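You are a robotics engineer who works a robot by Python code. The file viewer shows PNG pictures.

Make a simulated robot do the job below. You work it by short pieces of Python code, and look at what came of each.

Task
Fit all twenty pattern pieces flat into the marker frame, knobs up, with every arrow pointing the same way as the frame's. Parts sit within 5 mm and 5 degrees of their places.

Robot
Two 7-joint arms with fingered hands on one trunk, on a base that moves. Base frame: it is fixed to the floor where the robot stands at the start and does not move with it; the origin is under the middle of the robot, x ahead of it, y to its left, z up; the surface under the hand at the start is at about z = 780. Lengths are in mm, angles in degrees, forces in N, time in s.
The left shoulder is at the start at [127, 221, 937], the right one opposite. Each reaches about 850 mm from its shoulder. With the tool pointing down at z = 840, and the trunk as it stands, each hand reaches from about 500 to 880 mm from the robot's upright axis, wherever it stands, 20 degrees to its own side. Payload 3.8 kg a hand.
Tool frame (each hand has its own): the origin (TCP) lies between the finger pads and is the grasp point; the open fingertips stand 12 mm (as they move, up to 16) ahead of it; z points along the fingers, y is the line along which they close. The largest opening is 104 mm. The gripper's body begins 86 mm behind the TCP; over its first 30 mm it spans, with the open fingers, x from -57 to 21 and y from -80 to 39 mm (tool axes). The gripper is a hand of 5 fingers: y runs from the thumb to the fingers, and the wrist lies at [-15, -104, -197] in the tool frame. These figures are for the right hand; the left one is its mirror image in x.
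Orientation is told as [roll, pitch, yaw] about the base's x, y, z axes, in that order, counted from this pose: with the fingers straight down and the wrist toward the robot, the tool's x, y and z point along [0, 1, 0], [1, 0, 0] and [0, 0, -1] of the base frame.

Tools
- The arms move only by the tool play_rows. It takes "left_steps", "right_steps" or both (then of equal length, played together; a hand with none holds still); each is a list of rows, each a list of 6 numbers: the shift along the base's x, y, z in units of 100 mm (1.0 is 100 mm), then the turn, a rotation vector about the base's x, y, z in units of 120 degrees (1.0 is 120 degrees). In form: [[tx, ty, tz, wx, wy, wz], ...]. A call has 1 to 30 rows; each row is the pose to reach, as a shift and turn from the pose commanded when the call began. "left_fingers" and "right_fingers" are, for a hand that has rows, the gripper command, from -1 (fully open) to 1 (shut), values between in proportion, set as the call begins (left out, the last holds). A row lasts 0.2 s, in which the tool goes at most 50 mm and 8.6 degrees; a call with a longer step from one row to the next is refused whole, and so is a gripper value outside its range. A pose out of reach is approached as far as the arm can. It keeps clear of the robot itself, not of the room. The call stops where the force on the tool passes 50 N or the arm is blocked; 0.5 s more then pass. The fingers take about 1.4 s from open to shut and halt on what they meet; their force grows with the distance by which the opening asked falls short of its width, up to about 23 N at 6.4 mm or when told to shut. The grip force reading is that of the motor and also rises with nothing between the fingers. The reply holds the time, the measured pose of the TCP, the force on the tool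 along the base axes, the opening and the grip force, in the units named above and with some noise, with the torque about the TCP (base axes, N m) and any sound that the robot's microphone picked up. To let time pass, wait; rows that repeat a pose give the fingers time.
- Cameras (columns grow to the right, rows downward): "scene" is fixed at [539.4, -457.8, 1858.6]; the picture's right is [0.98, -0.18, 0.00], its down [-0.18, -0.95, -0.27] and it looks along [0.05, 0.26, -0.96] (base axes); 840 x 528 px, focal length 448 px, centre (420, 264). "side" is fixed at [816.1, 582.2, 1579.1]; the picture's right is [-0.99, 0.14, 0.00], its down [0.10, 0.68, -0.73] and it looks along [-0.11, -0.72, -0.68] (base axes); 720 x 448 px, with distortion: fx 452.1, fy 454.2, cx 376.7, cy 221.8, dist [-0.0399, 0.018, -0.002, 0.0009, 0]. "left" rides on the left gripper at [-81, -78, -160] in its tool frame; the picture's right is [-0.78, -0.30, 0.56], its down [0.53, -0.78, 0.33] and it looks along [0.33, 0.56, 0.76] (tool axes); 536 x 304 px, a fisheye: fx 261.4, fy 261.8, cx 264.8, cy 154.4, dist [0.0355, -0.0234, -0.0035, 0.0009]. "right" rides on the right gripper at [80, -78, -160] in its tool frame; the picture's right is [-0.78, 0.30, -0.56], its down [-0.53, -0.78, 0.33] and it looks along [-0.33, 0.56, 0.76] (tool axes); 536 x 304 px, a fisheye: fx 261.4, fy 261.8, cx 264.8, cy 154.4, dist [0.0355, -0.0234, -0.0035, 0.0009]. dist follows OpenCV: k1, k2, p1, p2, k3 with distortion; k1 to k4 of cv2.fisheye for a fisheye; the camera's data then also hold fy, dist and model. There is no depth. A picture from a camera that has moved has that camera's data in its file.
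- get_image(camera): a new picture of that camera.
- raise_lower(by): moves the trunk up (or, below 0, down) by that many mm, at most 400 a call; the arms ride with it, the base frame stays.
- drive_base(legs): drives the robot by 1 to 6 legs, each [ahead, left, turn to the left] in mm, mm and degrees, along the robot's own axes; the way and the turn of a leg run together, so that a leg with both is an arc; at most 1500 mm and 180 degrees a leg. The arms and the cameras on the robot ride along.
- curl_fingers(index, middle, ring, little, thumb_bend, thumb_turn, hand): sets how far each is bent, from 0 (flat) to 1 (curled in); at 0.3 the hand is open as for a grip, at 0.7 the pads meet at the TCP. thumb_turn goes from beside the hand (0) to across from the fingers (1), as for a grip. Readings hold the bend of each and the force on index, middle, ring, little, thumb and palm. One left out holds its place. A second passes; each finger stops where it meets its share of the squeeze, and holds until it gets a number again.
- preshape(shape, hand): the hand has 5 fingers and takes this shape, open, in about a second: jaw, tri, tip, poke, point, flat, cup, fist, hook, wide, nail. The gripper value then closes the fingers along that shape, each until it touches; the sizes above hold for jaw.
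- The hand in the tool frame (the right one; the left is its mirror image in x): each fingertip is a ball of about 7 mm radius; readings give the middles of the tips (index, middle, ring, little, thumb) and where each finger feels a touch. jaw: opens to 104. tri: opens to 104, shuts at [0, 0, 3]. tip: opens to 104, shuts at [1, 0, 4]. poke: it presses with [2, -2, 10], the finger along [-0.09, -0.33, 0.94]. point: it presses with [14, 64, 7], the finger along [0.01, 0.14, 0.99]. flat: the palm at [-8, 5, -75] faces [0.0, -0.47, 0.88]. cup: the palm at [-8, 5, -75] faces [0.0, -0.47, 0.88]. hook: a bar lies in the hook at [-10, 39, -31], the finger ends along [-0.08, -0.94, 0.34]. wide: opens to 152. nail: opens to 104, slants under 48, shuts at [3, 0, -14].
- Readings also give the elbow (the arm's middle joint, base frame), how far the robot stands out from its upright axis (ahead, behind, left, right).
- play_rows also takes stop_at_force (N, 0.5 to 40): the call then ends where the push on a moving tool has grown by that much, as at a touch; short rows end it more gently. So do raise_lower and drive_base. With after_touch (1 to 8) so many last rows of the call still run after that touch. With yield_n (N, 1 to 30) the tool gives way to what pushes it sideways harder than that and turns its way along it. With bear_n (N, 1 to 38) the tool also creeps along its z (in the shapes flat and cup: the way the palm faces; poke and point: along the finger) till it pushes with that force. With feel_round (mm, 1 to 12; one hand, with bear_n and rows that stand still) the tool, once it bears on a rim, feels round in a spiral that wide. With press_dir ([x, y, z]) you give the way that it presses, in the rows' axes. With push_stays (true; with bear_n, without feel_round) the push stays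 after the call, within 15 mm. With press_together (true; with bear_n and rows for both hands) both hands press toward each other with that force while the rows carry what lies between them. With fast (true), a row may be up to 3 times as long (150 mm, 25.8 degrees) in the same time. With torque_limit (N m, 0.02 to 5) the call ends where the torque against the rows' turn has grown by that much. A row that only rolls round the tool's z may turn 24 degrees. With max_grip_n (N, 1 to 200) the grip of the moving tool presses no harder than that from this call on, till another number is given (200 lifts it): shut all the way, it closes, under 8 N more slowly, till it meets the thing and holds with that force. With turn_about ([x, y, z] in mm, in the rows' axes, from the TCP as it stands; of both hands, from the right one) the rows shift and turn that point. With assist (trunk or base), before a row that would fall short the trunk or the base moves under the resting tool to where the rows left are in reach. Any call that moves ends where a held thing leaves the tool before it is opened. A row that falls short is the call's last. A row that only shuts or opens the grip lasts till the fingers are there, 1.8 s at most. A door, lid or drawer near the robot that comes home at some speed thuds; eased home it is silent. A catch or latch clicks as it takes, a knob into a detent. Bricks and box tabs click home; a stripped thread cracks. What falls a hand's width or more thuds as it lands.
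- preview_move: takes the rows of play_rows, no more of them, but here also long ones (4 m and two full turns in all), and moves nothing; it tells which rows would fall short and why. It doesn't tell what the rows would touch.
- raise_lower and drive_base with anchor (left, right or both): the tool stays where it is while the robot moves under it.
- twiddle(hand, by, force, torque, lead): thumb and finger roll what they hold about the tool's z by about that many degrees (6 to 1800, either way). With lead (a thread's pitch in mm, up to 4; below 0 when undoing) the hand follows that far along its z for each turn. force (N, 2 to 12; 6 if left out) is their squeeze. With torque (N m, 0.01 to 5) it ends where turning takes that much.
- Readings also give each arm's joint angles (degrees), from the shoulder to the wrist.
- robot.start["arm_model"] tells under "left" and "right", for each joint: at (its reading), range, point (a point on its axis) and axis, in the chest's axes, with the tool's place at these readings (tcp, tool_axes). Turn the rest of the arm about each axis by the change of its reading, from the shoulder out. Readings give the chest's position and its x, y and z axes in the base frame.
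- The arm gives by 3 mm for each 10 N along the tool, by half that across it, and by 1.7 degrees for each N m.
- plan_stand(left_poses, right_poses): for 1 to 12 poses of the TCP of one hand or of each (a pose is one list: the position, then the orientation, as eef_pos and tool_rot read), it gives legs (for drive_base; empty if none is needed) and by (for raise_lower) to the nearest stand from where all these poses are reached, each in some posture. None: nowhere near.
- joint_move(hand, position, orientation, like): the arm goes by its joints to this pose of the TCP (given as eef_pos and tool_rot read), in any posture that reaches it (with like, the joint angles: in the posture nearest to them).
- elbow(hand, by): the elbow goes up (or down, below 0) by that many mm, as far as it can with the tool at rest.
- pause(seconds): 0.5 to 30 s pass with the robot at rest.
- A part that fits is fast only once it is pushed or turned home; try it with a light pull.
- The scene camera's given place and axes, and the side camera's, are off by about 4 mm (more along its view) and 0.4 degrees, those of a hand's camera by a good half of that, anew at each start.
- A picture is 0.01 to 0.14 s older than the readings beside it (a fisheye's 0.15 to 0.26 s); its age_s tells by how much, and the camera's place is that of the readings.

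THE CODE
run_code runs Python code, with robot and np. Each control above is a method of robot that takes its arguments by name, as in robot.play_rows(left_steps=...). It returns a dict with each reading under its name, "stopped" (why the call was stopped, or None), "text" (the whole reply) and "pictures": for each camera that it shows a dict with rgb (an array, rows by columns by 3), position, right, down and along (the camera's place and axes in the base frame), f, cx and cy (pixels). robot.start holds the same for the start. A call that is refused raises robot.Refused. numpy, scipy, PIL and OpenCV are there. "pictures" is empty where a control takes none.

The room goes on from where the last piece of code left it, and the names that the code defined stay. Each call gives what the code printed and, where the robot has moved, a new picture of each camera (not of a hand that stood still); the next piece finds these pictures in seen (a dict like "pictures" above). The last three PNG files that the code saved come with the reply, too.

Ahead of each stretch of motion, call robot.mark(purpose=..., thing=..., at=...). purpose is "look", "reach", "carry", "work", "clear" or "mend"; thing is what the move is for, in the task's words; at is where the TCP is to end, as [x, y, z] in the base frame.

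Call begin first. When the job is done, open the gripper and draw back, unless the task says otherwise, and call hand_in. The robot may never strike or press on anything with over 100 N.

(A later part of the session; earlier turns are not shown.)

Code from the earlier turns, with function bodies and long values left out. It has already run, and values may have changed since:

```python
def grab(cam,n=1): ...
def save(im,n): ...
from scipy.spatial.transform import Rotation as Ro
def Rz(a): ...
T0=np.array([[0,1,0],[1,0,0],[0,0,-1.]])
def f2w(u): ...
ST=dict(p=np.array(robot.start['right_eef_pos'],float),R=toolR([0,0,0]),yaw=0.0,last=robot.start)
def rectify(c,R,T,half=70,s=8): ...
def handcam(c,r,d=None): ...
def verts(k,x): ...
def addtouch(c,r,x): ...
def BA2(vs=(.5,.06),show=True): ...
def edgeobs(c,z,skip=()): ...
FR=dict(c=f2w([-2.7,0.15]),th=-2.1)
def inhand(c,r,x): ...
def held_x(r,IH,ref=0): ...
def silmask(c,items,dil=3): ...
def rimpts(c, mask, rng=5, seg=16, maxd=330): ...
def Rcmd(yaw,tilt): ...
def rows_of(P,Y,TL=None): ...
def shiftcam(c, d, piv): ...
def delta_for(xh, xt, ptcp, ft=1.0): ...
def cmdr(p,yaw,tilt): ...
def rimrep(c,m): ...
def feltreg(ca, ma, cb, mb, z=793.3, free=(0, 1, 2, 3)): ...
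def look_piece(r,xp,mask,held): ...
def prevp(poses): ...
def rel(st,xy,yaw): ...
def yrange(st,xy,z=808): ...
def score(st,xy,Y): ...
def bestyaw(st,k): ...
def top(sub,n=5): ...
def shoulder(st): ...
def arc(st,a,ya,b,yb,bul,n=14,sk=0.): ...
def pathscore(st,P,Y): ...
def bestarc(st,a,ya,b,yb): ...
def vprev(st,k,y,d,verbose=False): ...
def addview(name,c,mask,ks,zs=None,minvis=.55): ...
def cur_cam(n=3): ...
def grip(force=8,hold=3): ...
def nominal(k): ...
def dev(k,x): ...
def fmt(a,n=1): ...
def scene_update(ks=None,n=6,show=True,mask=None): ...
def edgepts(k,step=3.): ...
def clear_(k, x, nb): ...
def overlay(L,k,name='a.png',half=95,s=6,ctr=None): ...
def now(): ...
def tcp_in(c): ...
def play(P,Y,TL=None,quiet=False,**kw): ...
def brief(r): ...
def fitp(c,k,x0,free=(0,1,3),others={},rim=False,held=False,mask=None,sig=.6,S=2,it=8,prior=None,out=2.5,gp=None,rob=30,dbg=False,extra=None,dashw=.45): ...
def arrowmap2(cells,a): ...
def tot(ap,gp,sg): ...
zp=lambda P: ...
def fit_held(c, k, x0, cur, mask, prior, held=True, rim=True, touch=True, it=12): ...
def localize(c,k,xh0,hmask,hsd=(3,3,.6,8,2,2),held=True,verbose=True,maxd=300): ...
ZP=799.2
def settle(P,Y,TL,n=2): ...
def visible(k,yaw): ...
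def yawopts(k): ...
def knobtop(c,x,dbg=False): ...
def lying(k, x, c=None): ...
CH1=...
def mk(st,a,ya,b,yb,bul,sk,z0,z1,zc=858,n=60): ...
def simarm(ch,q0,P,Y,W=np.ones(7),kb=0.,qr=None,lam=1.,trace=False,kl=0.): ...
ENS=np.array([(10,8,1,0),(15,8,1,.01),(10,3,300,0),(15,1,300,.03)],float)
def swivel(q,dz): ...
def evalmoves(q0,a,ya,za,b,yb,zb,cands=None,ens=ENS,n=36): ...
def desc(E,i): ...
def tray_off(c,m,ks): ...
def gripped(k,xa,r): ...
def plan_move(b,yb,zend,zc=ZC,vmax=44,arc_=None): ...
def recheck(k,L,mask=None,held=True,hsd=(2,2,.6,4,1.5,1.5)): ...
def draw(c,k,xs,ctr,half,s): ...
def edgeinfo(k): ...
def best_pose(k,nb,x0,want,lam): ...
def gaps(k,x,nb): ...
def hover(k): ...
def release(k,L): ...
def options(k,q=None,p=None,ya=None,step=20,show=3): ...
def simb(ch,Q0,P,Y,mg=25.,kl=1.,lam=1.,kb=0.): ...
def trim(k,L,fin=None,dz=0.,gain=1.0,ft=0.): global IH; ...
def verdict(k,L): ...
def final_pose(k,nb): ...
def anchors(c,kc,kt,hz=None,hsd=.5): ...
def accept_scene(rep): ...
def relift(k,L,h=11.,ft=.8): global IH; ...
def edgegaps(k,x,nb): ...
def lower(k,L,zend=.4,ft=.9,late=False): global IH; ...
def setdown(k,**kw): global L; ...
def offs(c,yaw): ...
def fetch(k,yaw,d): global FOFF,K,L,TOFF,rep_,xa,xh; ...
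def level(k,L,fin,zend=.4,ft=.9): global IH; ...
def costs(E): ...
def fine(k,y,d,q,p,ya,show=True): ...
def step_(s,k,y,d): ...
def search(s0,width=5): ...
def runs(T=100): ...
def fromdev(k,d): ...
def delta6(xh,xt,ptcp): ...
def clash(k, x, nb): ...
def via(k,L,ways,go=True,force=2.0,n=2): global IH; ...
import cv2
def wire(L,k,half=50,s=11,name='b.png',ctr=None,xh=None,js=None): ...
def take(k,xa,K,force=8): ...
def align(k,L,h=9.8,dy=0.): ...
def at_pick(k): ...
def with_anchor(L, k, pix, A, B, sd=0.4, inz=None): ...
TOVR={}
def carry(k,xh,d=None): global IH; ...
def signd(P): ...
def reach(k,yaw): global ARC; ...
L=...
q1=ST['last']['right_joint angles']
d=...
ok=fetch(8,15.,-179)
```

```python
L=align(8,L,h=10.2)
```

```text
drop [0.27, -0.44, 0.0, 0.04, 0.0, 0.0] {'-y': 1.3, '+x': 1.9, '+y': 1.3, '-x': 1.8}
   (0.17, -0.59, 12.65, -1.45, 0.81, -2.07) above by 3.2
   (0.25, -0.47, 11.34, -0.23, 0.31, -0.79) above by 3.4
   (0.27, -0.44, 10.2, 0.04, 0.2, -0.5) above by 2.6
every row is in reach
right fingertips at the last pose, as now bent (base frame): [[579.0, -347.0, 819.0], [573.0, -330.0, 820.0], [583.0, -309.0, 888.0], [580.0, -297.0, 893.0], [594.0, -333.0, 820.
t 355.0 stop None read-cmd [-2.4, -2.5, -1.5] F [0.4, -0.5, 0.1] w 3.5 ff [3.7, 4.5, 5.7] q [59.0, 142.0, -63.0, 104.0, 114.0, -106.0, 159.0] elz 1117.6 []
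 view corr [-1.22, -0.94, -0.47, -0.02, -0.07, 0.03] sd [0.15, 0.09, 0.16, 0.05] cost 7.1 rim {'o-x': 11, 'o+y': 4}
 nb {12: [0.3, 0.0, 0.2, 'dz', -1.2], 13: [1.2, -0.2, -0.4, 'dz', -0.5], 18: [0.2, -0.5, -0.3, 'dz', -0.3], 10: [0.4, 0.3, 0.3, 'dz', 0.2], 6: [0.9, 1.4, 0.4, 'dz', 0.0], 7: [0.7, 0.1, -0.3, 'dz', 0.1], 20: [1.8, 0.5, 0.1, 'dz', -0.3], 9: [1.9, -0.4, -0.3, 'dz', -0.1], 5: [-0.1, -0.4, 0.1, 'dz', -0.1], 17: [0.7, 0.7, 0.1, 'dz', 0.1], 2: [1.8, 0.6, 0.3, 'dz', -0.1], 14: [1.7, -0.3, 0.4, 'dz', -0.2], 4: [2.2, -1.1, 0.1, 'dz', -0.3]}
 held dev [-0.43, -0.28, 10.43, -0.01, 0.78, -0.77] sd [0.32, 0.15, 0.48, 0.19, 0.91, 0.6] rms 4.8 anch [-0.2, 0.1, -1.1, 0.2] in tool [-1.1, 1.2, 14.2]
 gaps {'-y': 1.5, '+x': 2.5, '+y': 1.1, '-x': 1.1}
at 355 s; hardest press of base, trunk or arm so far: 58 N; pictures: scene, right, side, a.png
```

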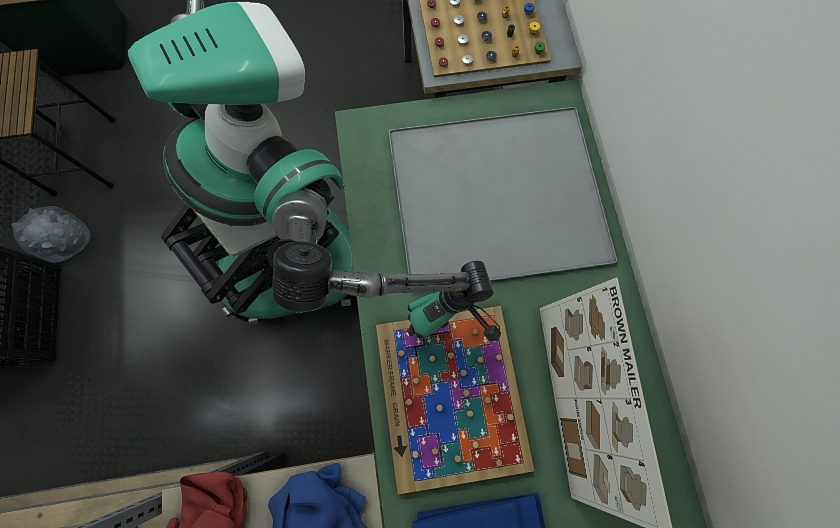

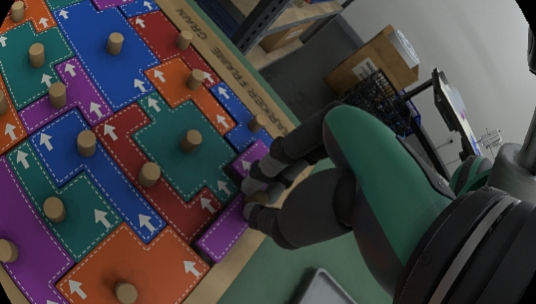

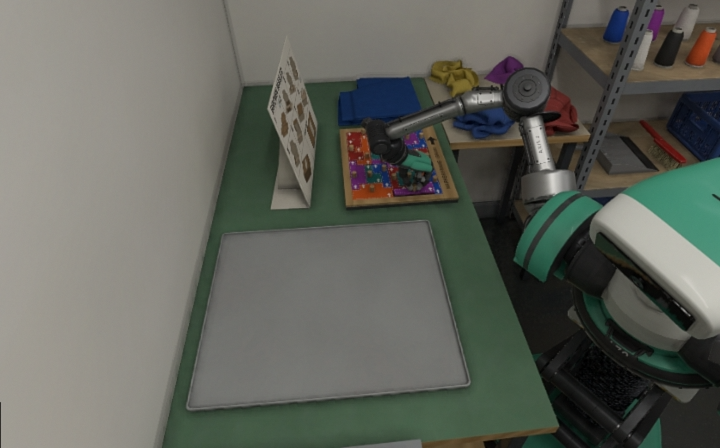

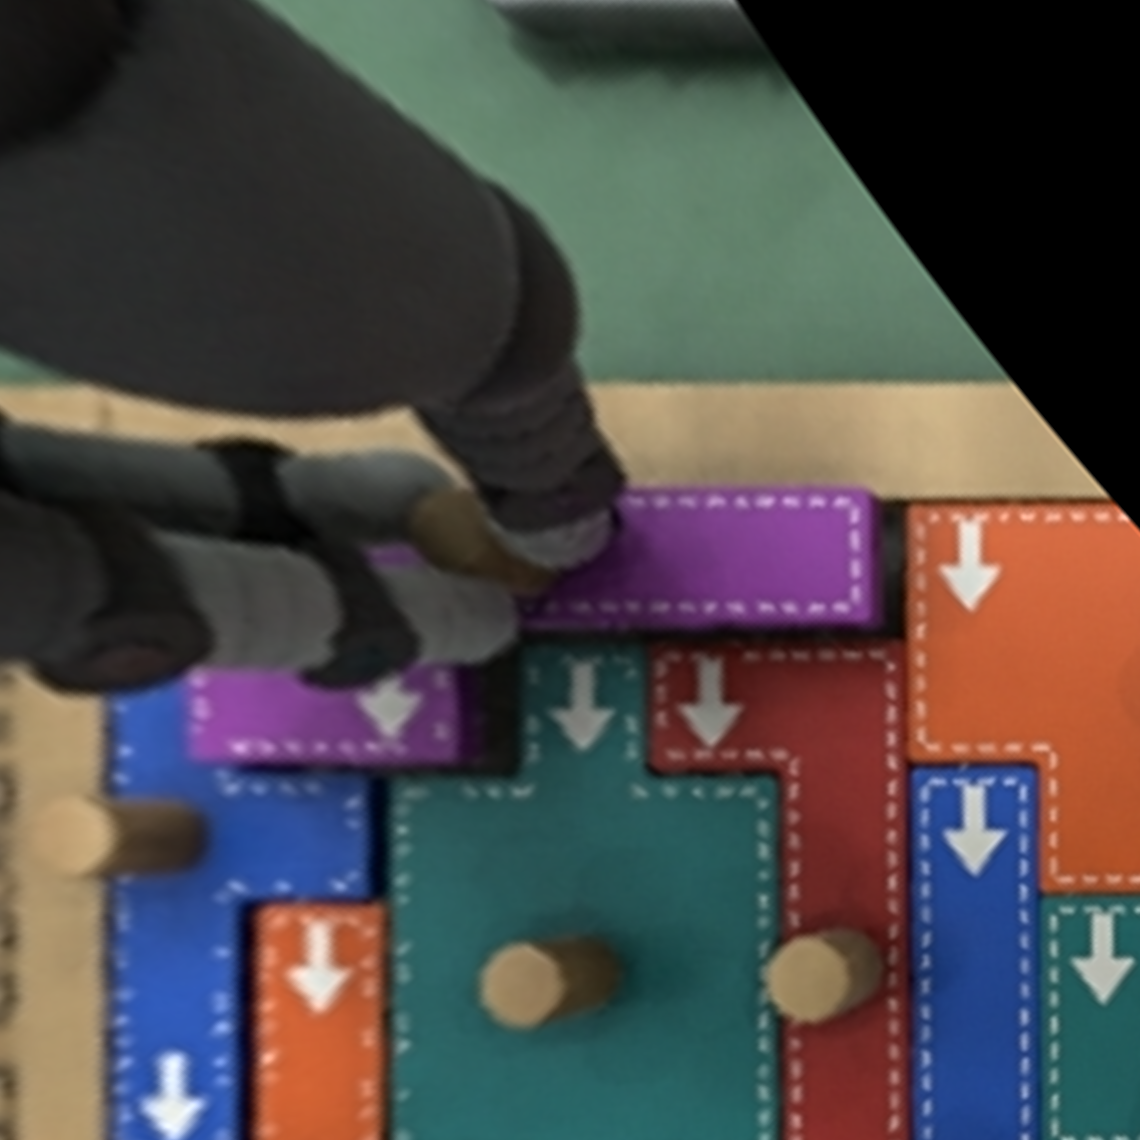

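```python
r=via(8,L,[(0,-.35,9.6,0,.7,-.7),(.25,-.4,8.3,0,.6,-.6),(.3,-.4,6.8,0,.5,-.5),(.3,-.4,5.2,0,.5,-.5),(.3,-.4,3.6,0,.4,-.4),(.3,-.35,2.1,0,.3,-.3),(.25,-.3,1.,0,.3,-.3),(.25,-.3,.4,0,.3,-.3)],n=1); L=recheck(8,L,hsd=(2,2,.8,4,2,2)); d=dev(8,L['xh']); overlay(L,8)
if d[2]<1.5 and np.abs(d[4:]).max()<1.8: L=release(8,L); print('released'); overlay(L,8)
```

```text
(0, -0.35, 9.6, 0, 0.7, -0.7) above by 1.6
   (0.25, -0.4, 8.3, 0, 0.6, -0.6) above by 0.4
   (0.3, -0.4, 6.8, 0, 0.5, -0.5) ('deep 0.9', {'rim': 1.2, 5: 1.5, 17: 1.8, 14: 1.4, 4: 2.2})
   (0.3, -0.4, 5.2, 0, 0.5, -0.5) ('deep 2.5', {'rim': 1.2, 5: 1.5, 17: 1.7, 14: 1.4, 4: 2.2})
   (0.3, -0.4, 3.6, 0, 0.4, -0.4) ('deep 4.0', {'rim': 1.2, 5: 1.4, 17: 1.8, 14: 1.4, 4: 2.2})
   (0.3, -0.35, 2.1, 0, 0.3, -0.3) ('deep 5.3', {'rim': 1.2, 5: 1.5, 17: 1.8, 14: 1.4, 4: 2.2})
   (0.25, -0.3, 1.0, 0, 0.3, -0.3) ('deep 6.4', {'rim': 1.1, 5: 1.5, 17: 1.8, 14: 1.5, 4: 2.3})
   (0.25, -0.3, 0.4, 0, 0.3, -0.3) ('deep 7.0', {'rim': 1.1, 5: 1.5, 17: 1.8, 14: 1.5, 4: 2.3})
every row is in reach
right fingertips at the last pose, as now bent (base frame): [[580.0, -347.0, 809.0], [574.0, -330.0, 810.0], [584.0, -309.0, 878.0], [582.0, -297.0, 882.0], [594.0, -333.0, 810.
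t 357.3 stop None read-cmd [-0.4, -2.0, 0.1] F [-0.4, 0.1, 0.0] w 3.0 ff [5.3, 5.6, 6.9] q [59.0, 141.0, -64.0, 105.0, 113.0, -105.0, 160.0] elz 1112.0 []
 view corr [-0.82, -1.15, -0.48, -0.04, -0.07, -0.35] sd [0.16, 0.1, 0.16, 0.06] cost 9.6 rim {'o-x': 9, 'o+y': 4}
 nb {13: [1.2, -0.1, -0.4, 'dz', -0.5], 18: [0.1, -0.5, -0.3, 'dz', -0.3], 10: [0.4, 0.3, 0.2, 'dz', -0.1], 6: [0.9, 1.3, 0.3, 'dz', -0.0], 7: [0.6, 0.1, -0.3, 'dz', 0.2], 20: [1.8, 0.5, 0.0, 'dz', -0.2], 9: [1.9, -0.3, -0.4, 'dz', -0.2], 5: [0.0, -0.5, 0.0, 'dz', -0.3], 17: [0.7, 0.7, 0.1, 'dz', 0.1], 2: [1.8, 0.6, 0.3, 'dz', -0.2], 14: [1.7, -0.3, 0.3, 'dz', -0.3], 4: [2.2, -1.1, 0.1, 'dz', -0.3]}
 held dev [0.12, -0.38, 0.53, -0.45, 1.01, 0.25] sd [0.31, 0.17, 0.54, 0.2, 0.98, 0.53] rms 5.3 anch [-0.5, -0.4, -1.0, -0.5] in tool [-1.3, 1.6, 14.1]
 gaps {'-y': 1.0, '+x': 1.9, '+y': 0.9, '-x': 1.3}
t 359.0 stop None read-cmd [-0.2, -1.9, -0.3] F [0.7, 0.1, 0.4] w 26.5 ff [0.0, 0.0, 0.0] q [59.0, 141.0, -64.0, 105.0, 113.0, -105.0, 160.0] elz 1112.0 []
 view corr [-0.54, -1.18, -0.02, -0.04, -0.07, -0.37] sd [0.12, 0.12, 0.18, 0.05] cost 5.8 rim {'o-x': 8, 'o+y': 2}
 nb {13: [1.2, -0.2, -0.4, 'dz', -0.6], 18: [0.2, -0.5, -0.3, 'dz', -0.2], 10: [0.4, 0.3, 0.2, 'dz', -0.0], 6: [1.0, 1.3, 0.3, 'dz', 0.0], 7: [0.7, 0.1, -0.3, 'dz', 0.1], 20: [1.8, 0.4, 0.0, 'dz', -0.3], 9: [2.0, -0.3, -0.3, 'dz', -0.3], 5: [0.2, -0.5, -0.1, 'dz', -0.1], 17: [0.7, 0.7, 0.2, 'dz', 0.1], 2: [1.8, 0.6, 0.3, 'dz', -0.2], 14: [1.7, -0.4, 0.4, 'dz', -0.3], 4: [2.3, -1.2, 0.0, 'dz', -0.4], 8: [0.5, -0.5, 0.5, 'dz', -0.3]}
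released
at 359 s; hardest press of base, trunk or arm so far: 58 N; pictures: scene, right, side, a.png
```

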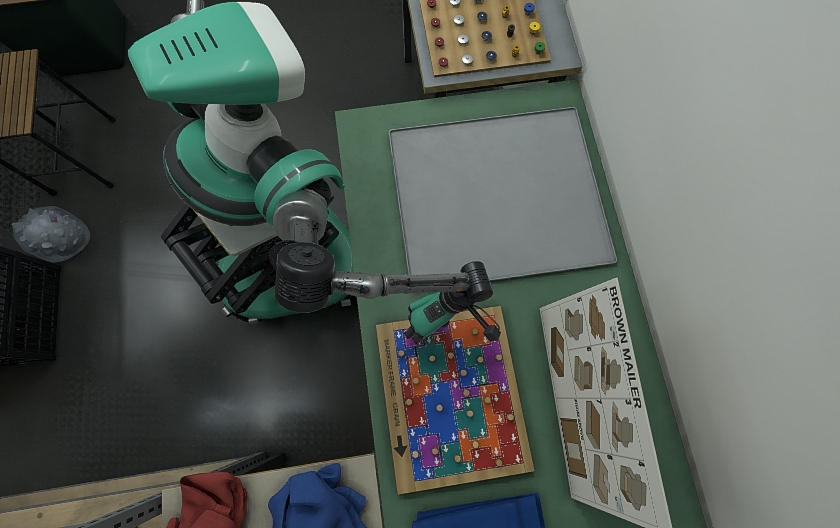

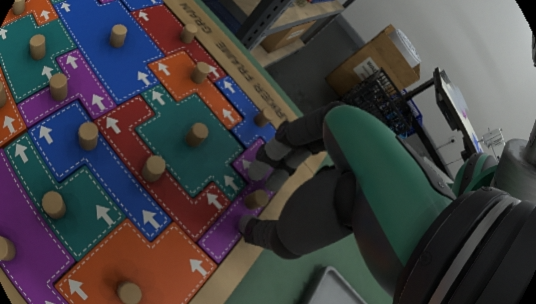

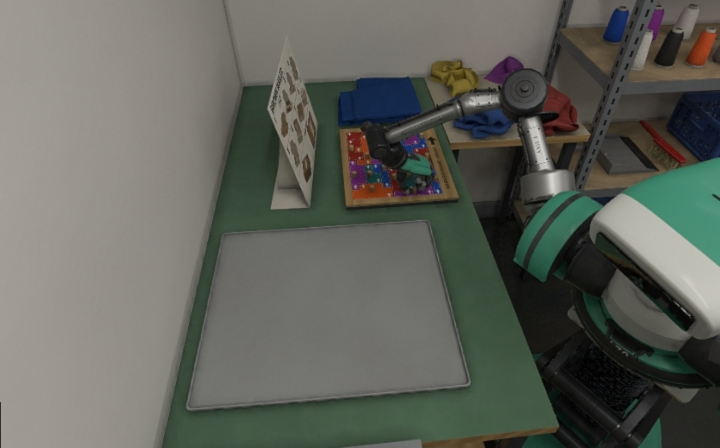

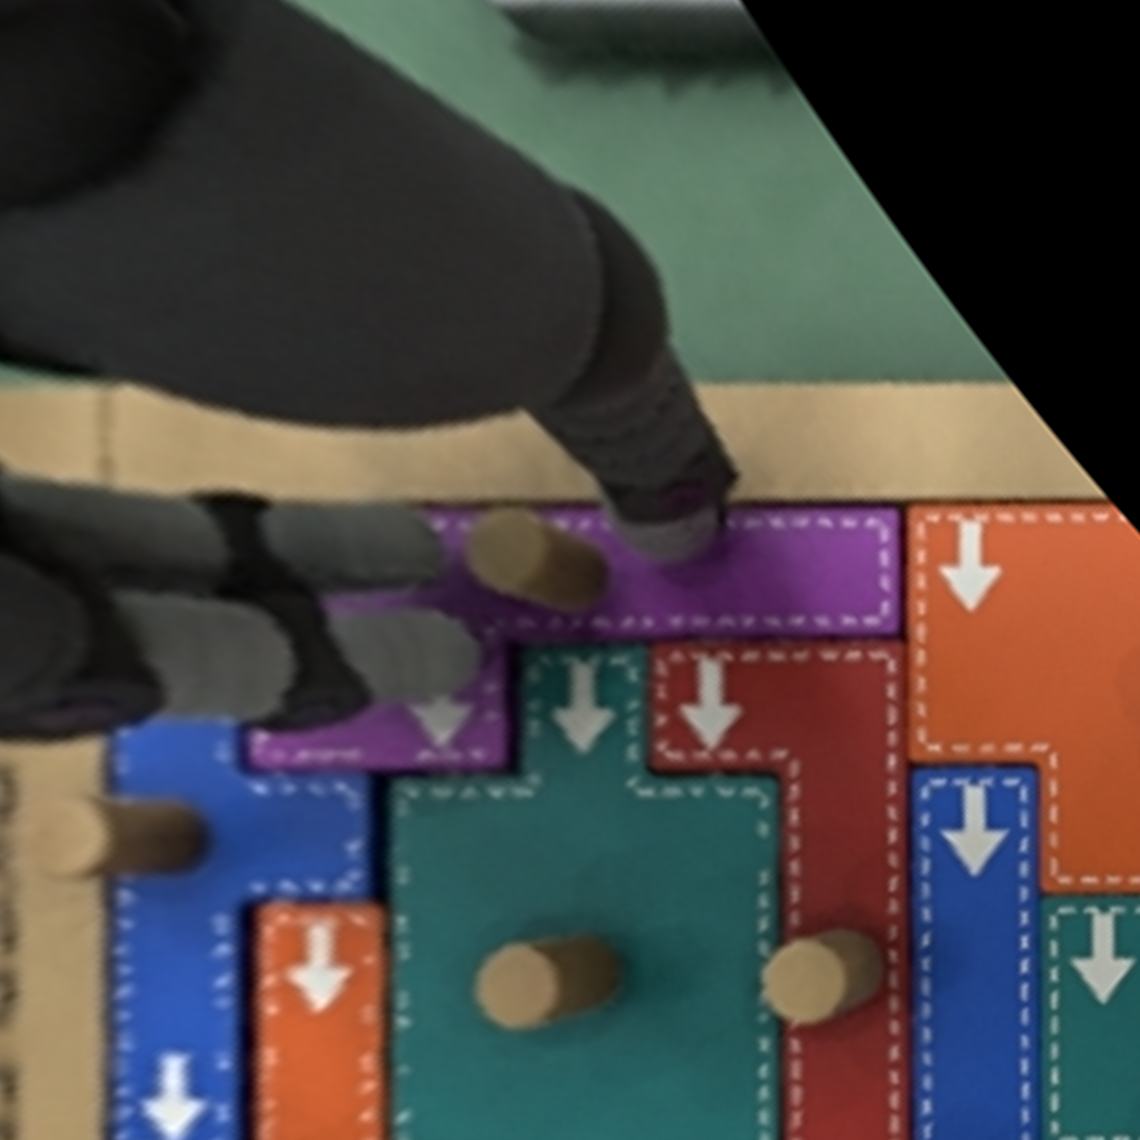

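```python
a=ST['p'].copy(); ya=ST['yaw']; b=np.array([690.,-110.,940.]); yb=-125.
P1=np.array([a+[0,0,z] for z in (7,20,36,50)]); s=np.array([.04,.14,.28,.43,.58,.73,.86,.96,1.]); P2=P1[-1]+(b-P1[-1])*np.c_[s,s,np.sqrt(s)]; Y2=ya+(yb-ya)*s
Pa=np.vstack([P1,P2]); Ya=np.r_[[ya]*4,Y2]; tt=np.linspace(0,len(Pa)-1,50); Pd=np.stack([np.interp(tt,np.arange(len(Pa)),Pa[:,j]) for j in range(3)],1); Yd=np.interp(tt,np.arange(len(Pa)),Ya); ne=len(ENS)
Q,EL,WR,ER=simb(CH1,np.tile(ST['last']['right_joint angles'],(ne,1)),np.repeat(Pd[None],ne,0),np.repeat(Yd[None],ne,0),*np.array(ENS).T)
TL=ST['tilt']*np.clip(1-(np.arange(len(Pa))-1)/6,0,1)[:,None]
tx=robot.preview_move(right_steps=rows_of(Pa,Ya,TL))['text']; Rw=Ro.from_euler('z',Yd[:,None],degrees=True).as_matrix()@T0
cl=min((signd(Pd+Rw@np.array([80,-78,-160.]))-55).min(),(signd(Pd+Rw@np.array([-15,-104,-197.]))-90).min())
print(EL[...,2].min(),ER.max(),fmt(Q[0,-1],0),tx[:60],cl,np.linalg.norm(np.diff(Pa,axis=0),axis=1).max())
if EL[...,2].min()>950 and ER.max()<3 and cl>5 and tx.startswith('every row'):
    robot.mark(purpose='clear',thing='filled marker frame',at=b.tolist())
    play(P1,Ya[:4],TL[:4]); r=play(P2,Y2,TL[4:],right_fingers=-1.)
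```

```text
1116.033348600176 0.0032581061070865295 [34.0, 144.0, -11.0, 106.0, 127.0, -114.0, 154.0] every row is in reach
right fingertips at the last pose, as  150.55003558724664 38.311196174787575
t 360.3 stop None read-cmd [-1.9, -2.3, 0.0] F [0.1, -0.4, 0.4] w 26.5 ff [0.0, 0.0, 0.0] q [58.0, 145.0, -59.0, 102.0, 116.0, -110.0, 156.0] elz 1126.8 []
t 362.6 stop None read-cmd [-1.2, -1.5, -1.6] F [0.9, -0.7, 0.4] w 95.2 ff [0.0, 0.0, 0.0] q [35.0, 143.0, -11.0, 106.0, 126.0, -115.0, 154.0] elz 1163.4 []
at 363 s; hardest press of base, trunk or arm so far: 58 N; pictures: scene, right, side
```

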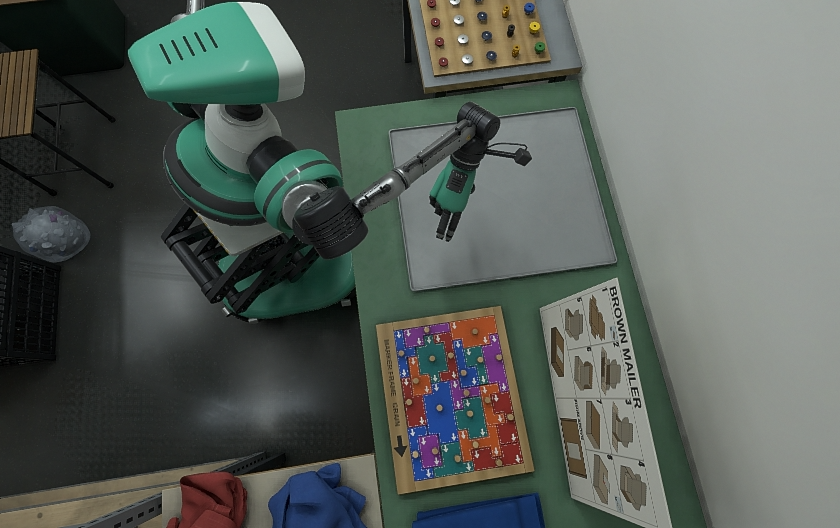

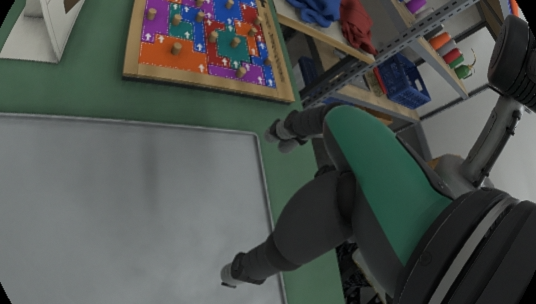

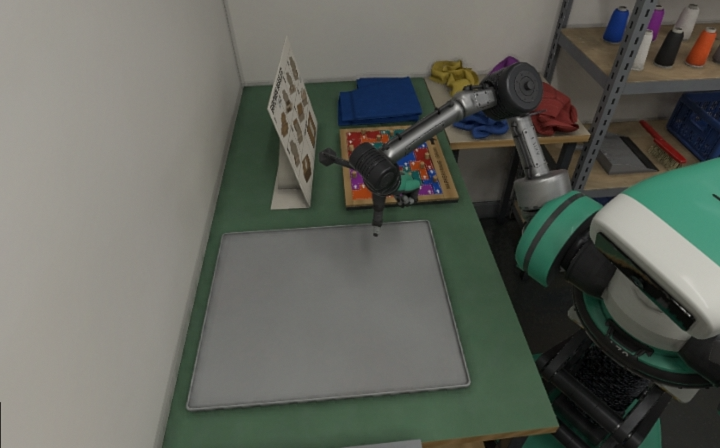

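```python
rep,c=scene_update(n=10); D=np.array([dev(k,o['x'])[[0,1,3]] for k,o in rep.items()]); print(len(rep),'max shift',np.hypot(D[:,0],D[:,1]).max().round(2),'max turn',np.abs(D[:,2]).max().round(2))
ctr=np.r_[f2w(np.array([-15.,0.]))[:2],ZP]
save(np.clip(rectify(c,Rz(FR['th']),ctr,200,3)*1.35,0,255),'a.png')
g=grab('right',10)['rgb']; save(cv2.resize(np.clip(g[:115,110:310]*1.4,0,255).astype(np.uint8),None,fx=7,fy=7,interpolation=cv2.INTER_CUBIC),'b.png')
s0=robot.start['pictures']['scene']['rgb']; save(np.vstack([s0,np.clip(c['rgb'],0,255).astype(np.uint8)]),'c.png')
print([l for l in ST['last']['text'].split('\n') if 'hardest' in l or 'stops' in l or 'sound' in l])
```

```text
scene: {15: [-0.1, -0.1, -0.0, 9], 11: [0.5, -0.1, -0.3, 9], 12: [0.2, -0.1, 0.2, 10], 3: [-0.2, 0.1, -0.3, 9], 13: [1.0, -0.3, -0.5, 8], 18: [0.0, -0.6, -0.3, 8], 1: [-0.2, -0.6, 0.2, 9], 10: [0.0, 0.1, 0.3, 8], 16: [-0.7, 0.4, -0.0, 10], 19: [-1.4, 0.4, -0.1, 10], 6: [0.8, 1.3, 0.3, 9], 7: [0.5, -0.1, -0.4, 10], 20: [1.4, 0.3, 0.2, 9], 9: [1.6, -0.3, -0.5, 8], 5: [-0.5, -0.3, -0.1, 9], 17: [0.5, 0.4, 0.1, 7], 2: [1.6, 0.4, 0.2, 9], 14: [1.6, -0.5, 0.3, 9], 4: [2.0, -1.2, 0.1, 7], 8: [0.1, -0.4, 0.2, 9]}
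20 max shift 2.35 max turn 0.52
['hardest press of base, trunk or arm so far: 58 N', 'stops so far: 1']
at 369 s; hardest press of base, trunk or arm so far: 58 N; pictures: a.png, b.png, c.png
```

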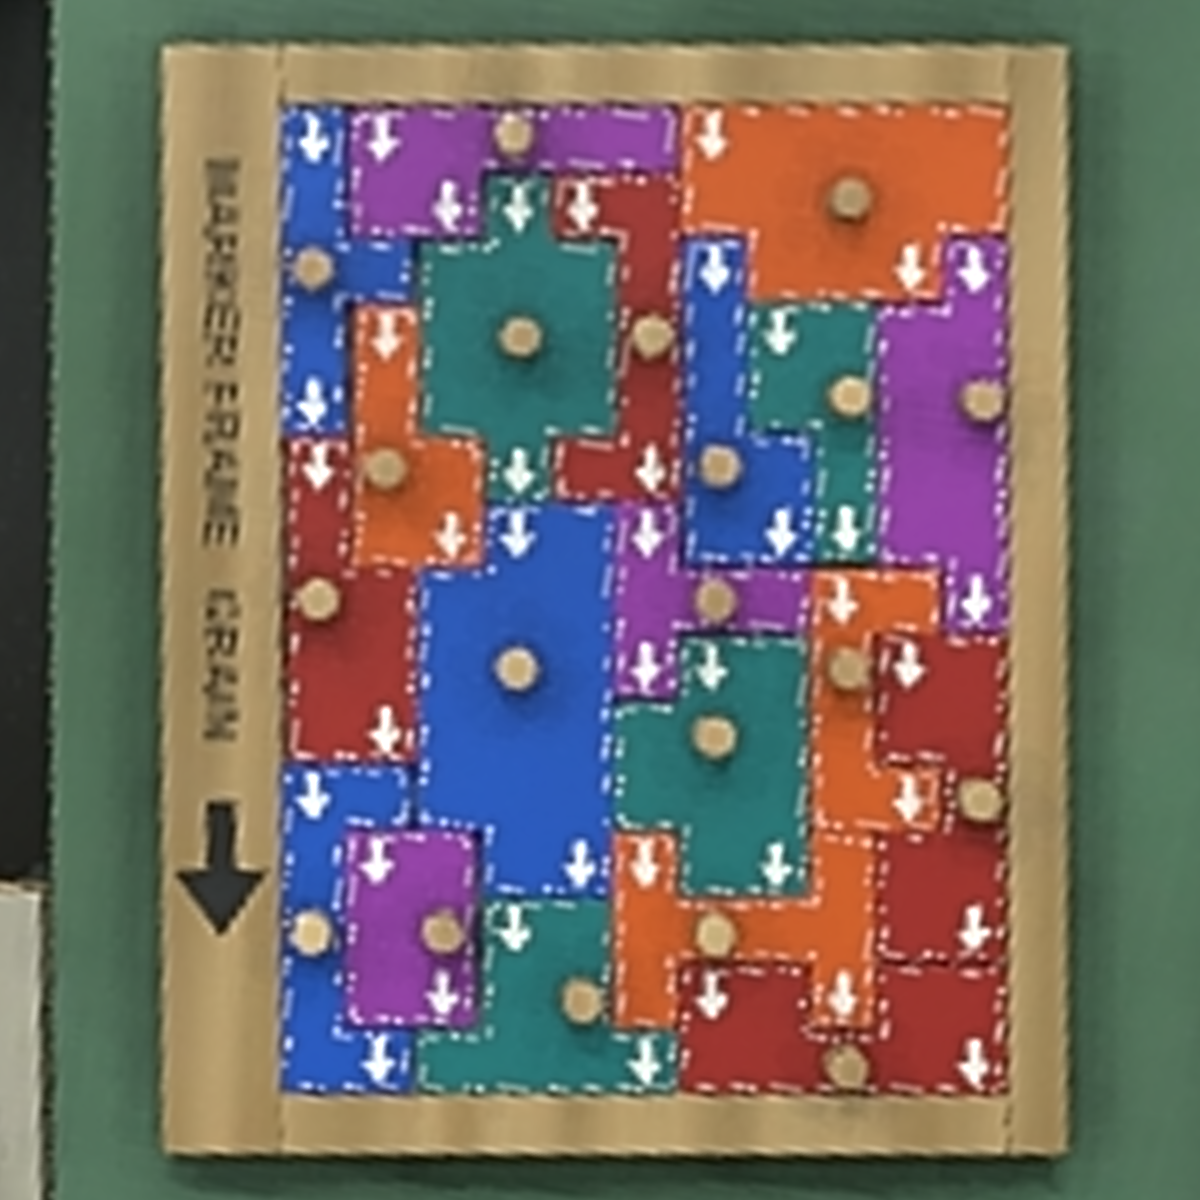

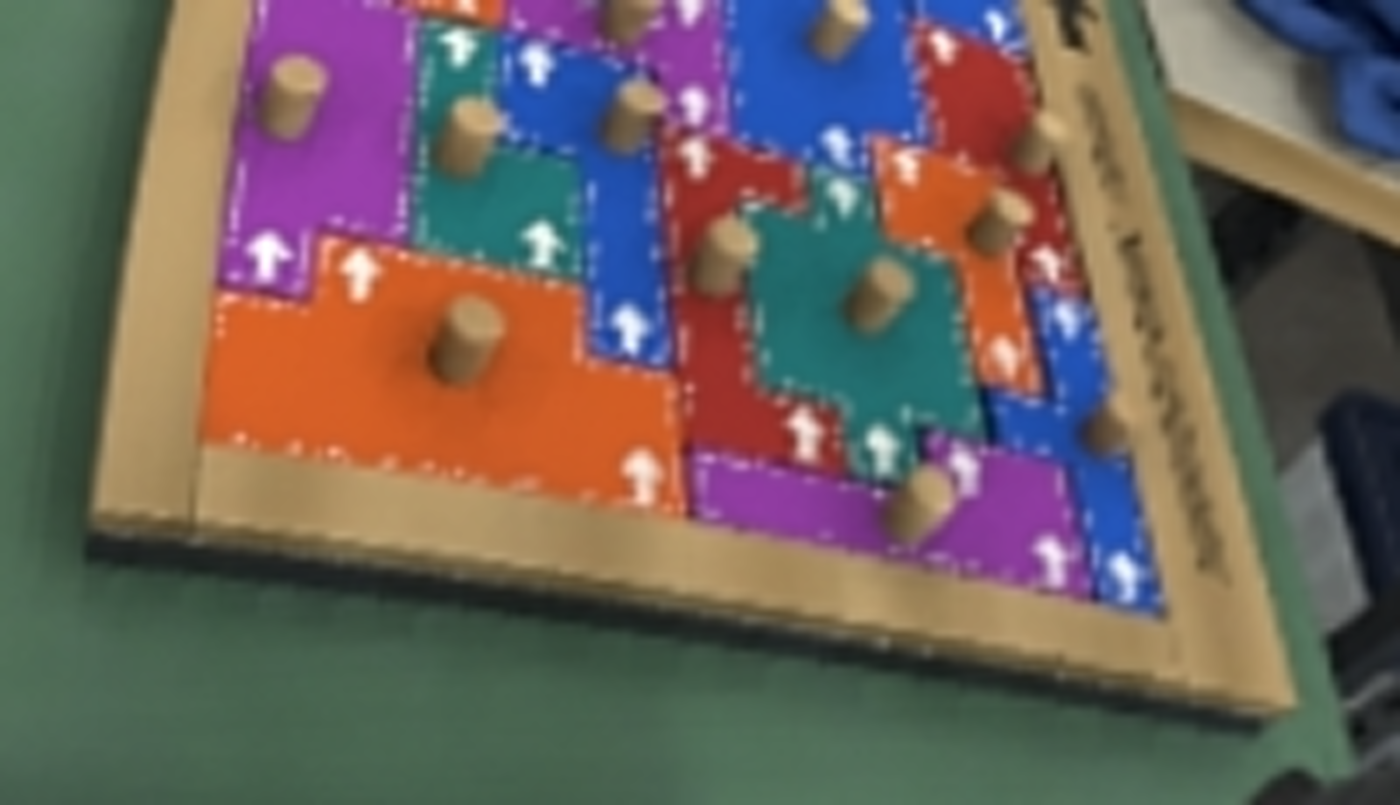

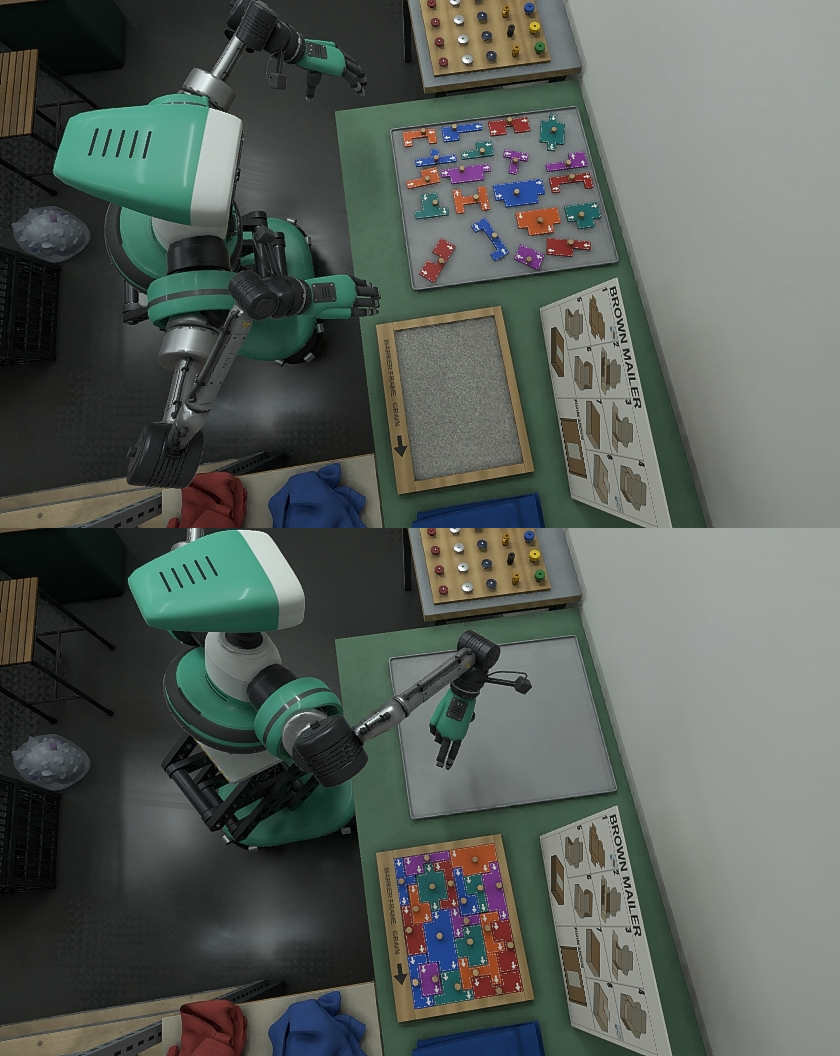

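Request:
hand_in()

```text
Handed in.
```

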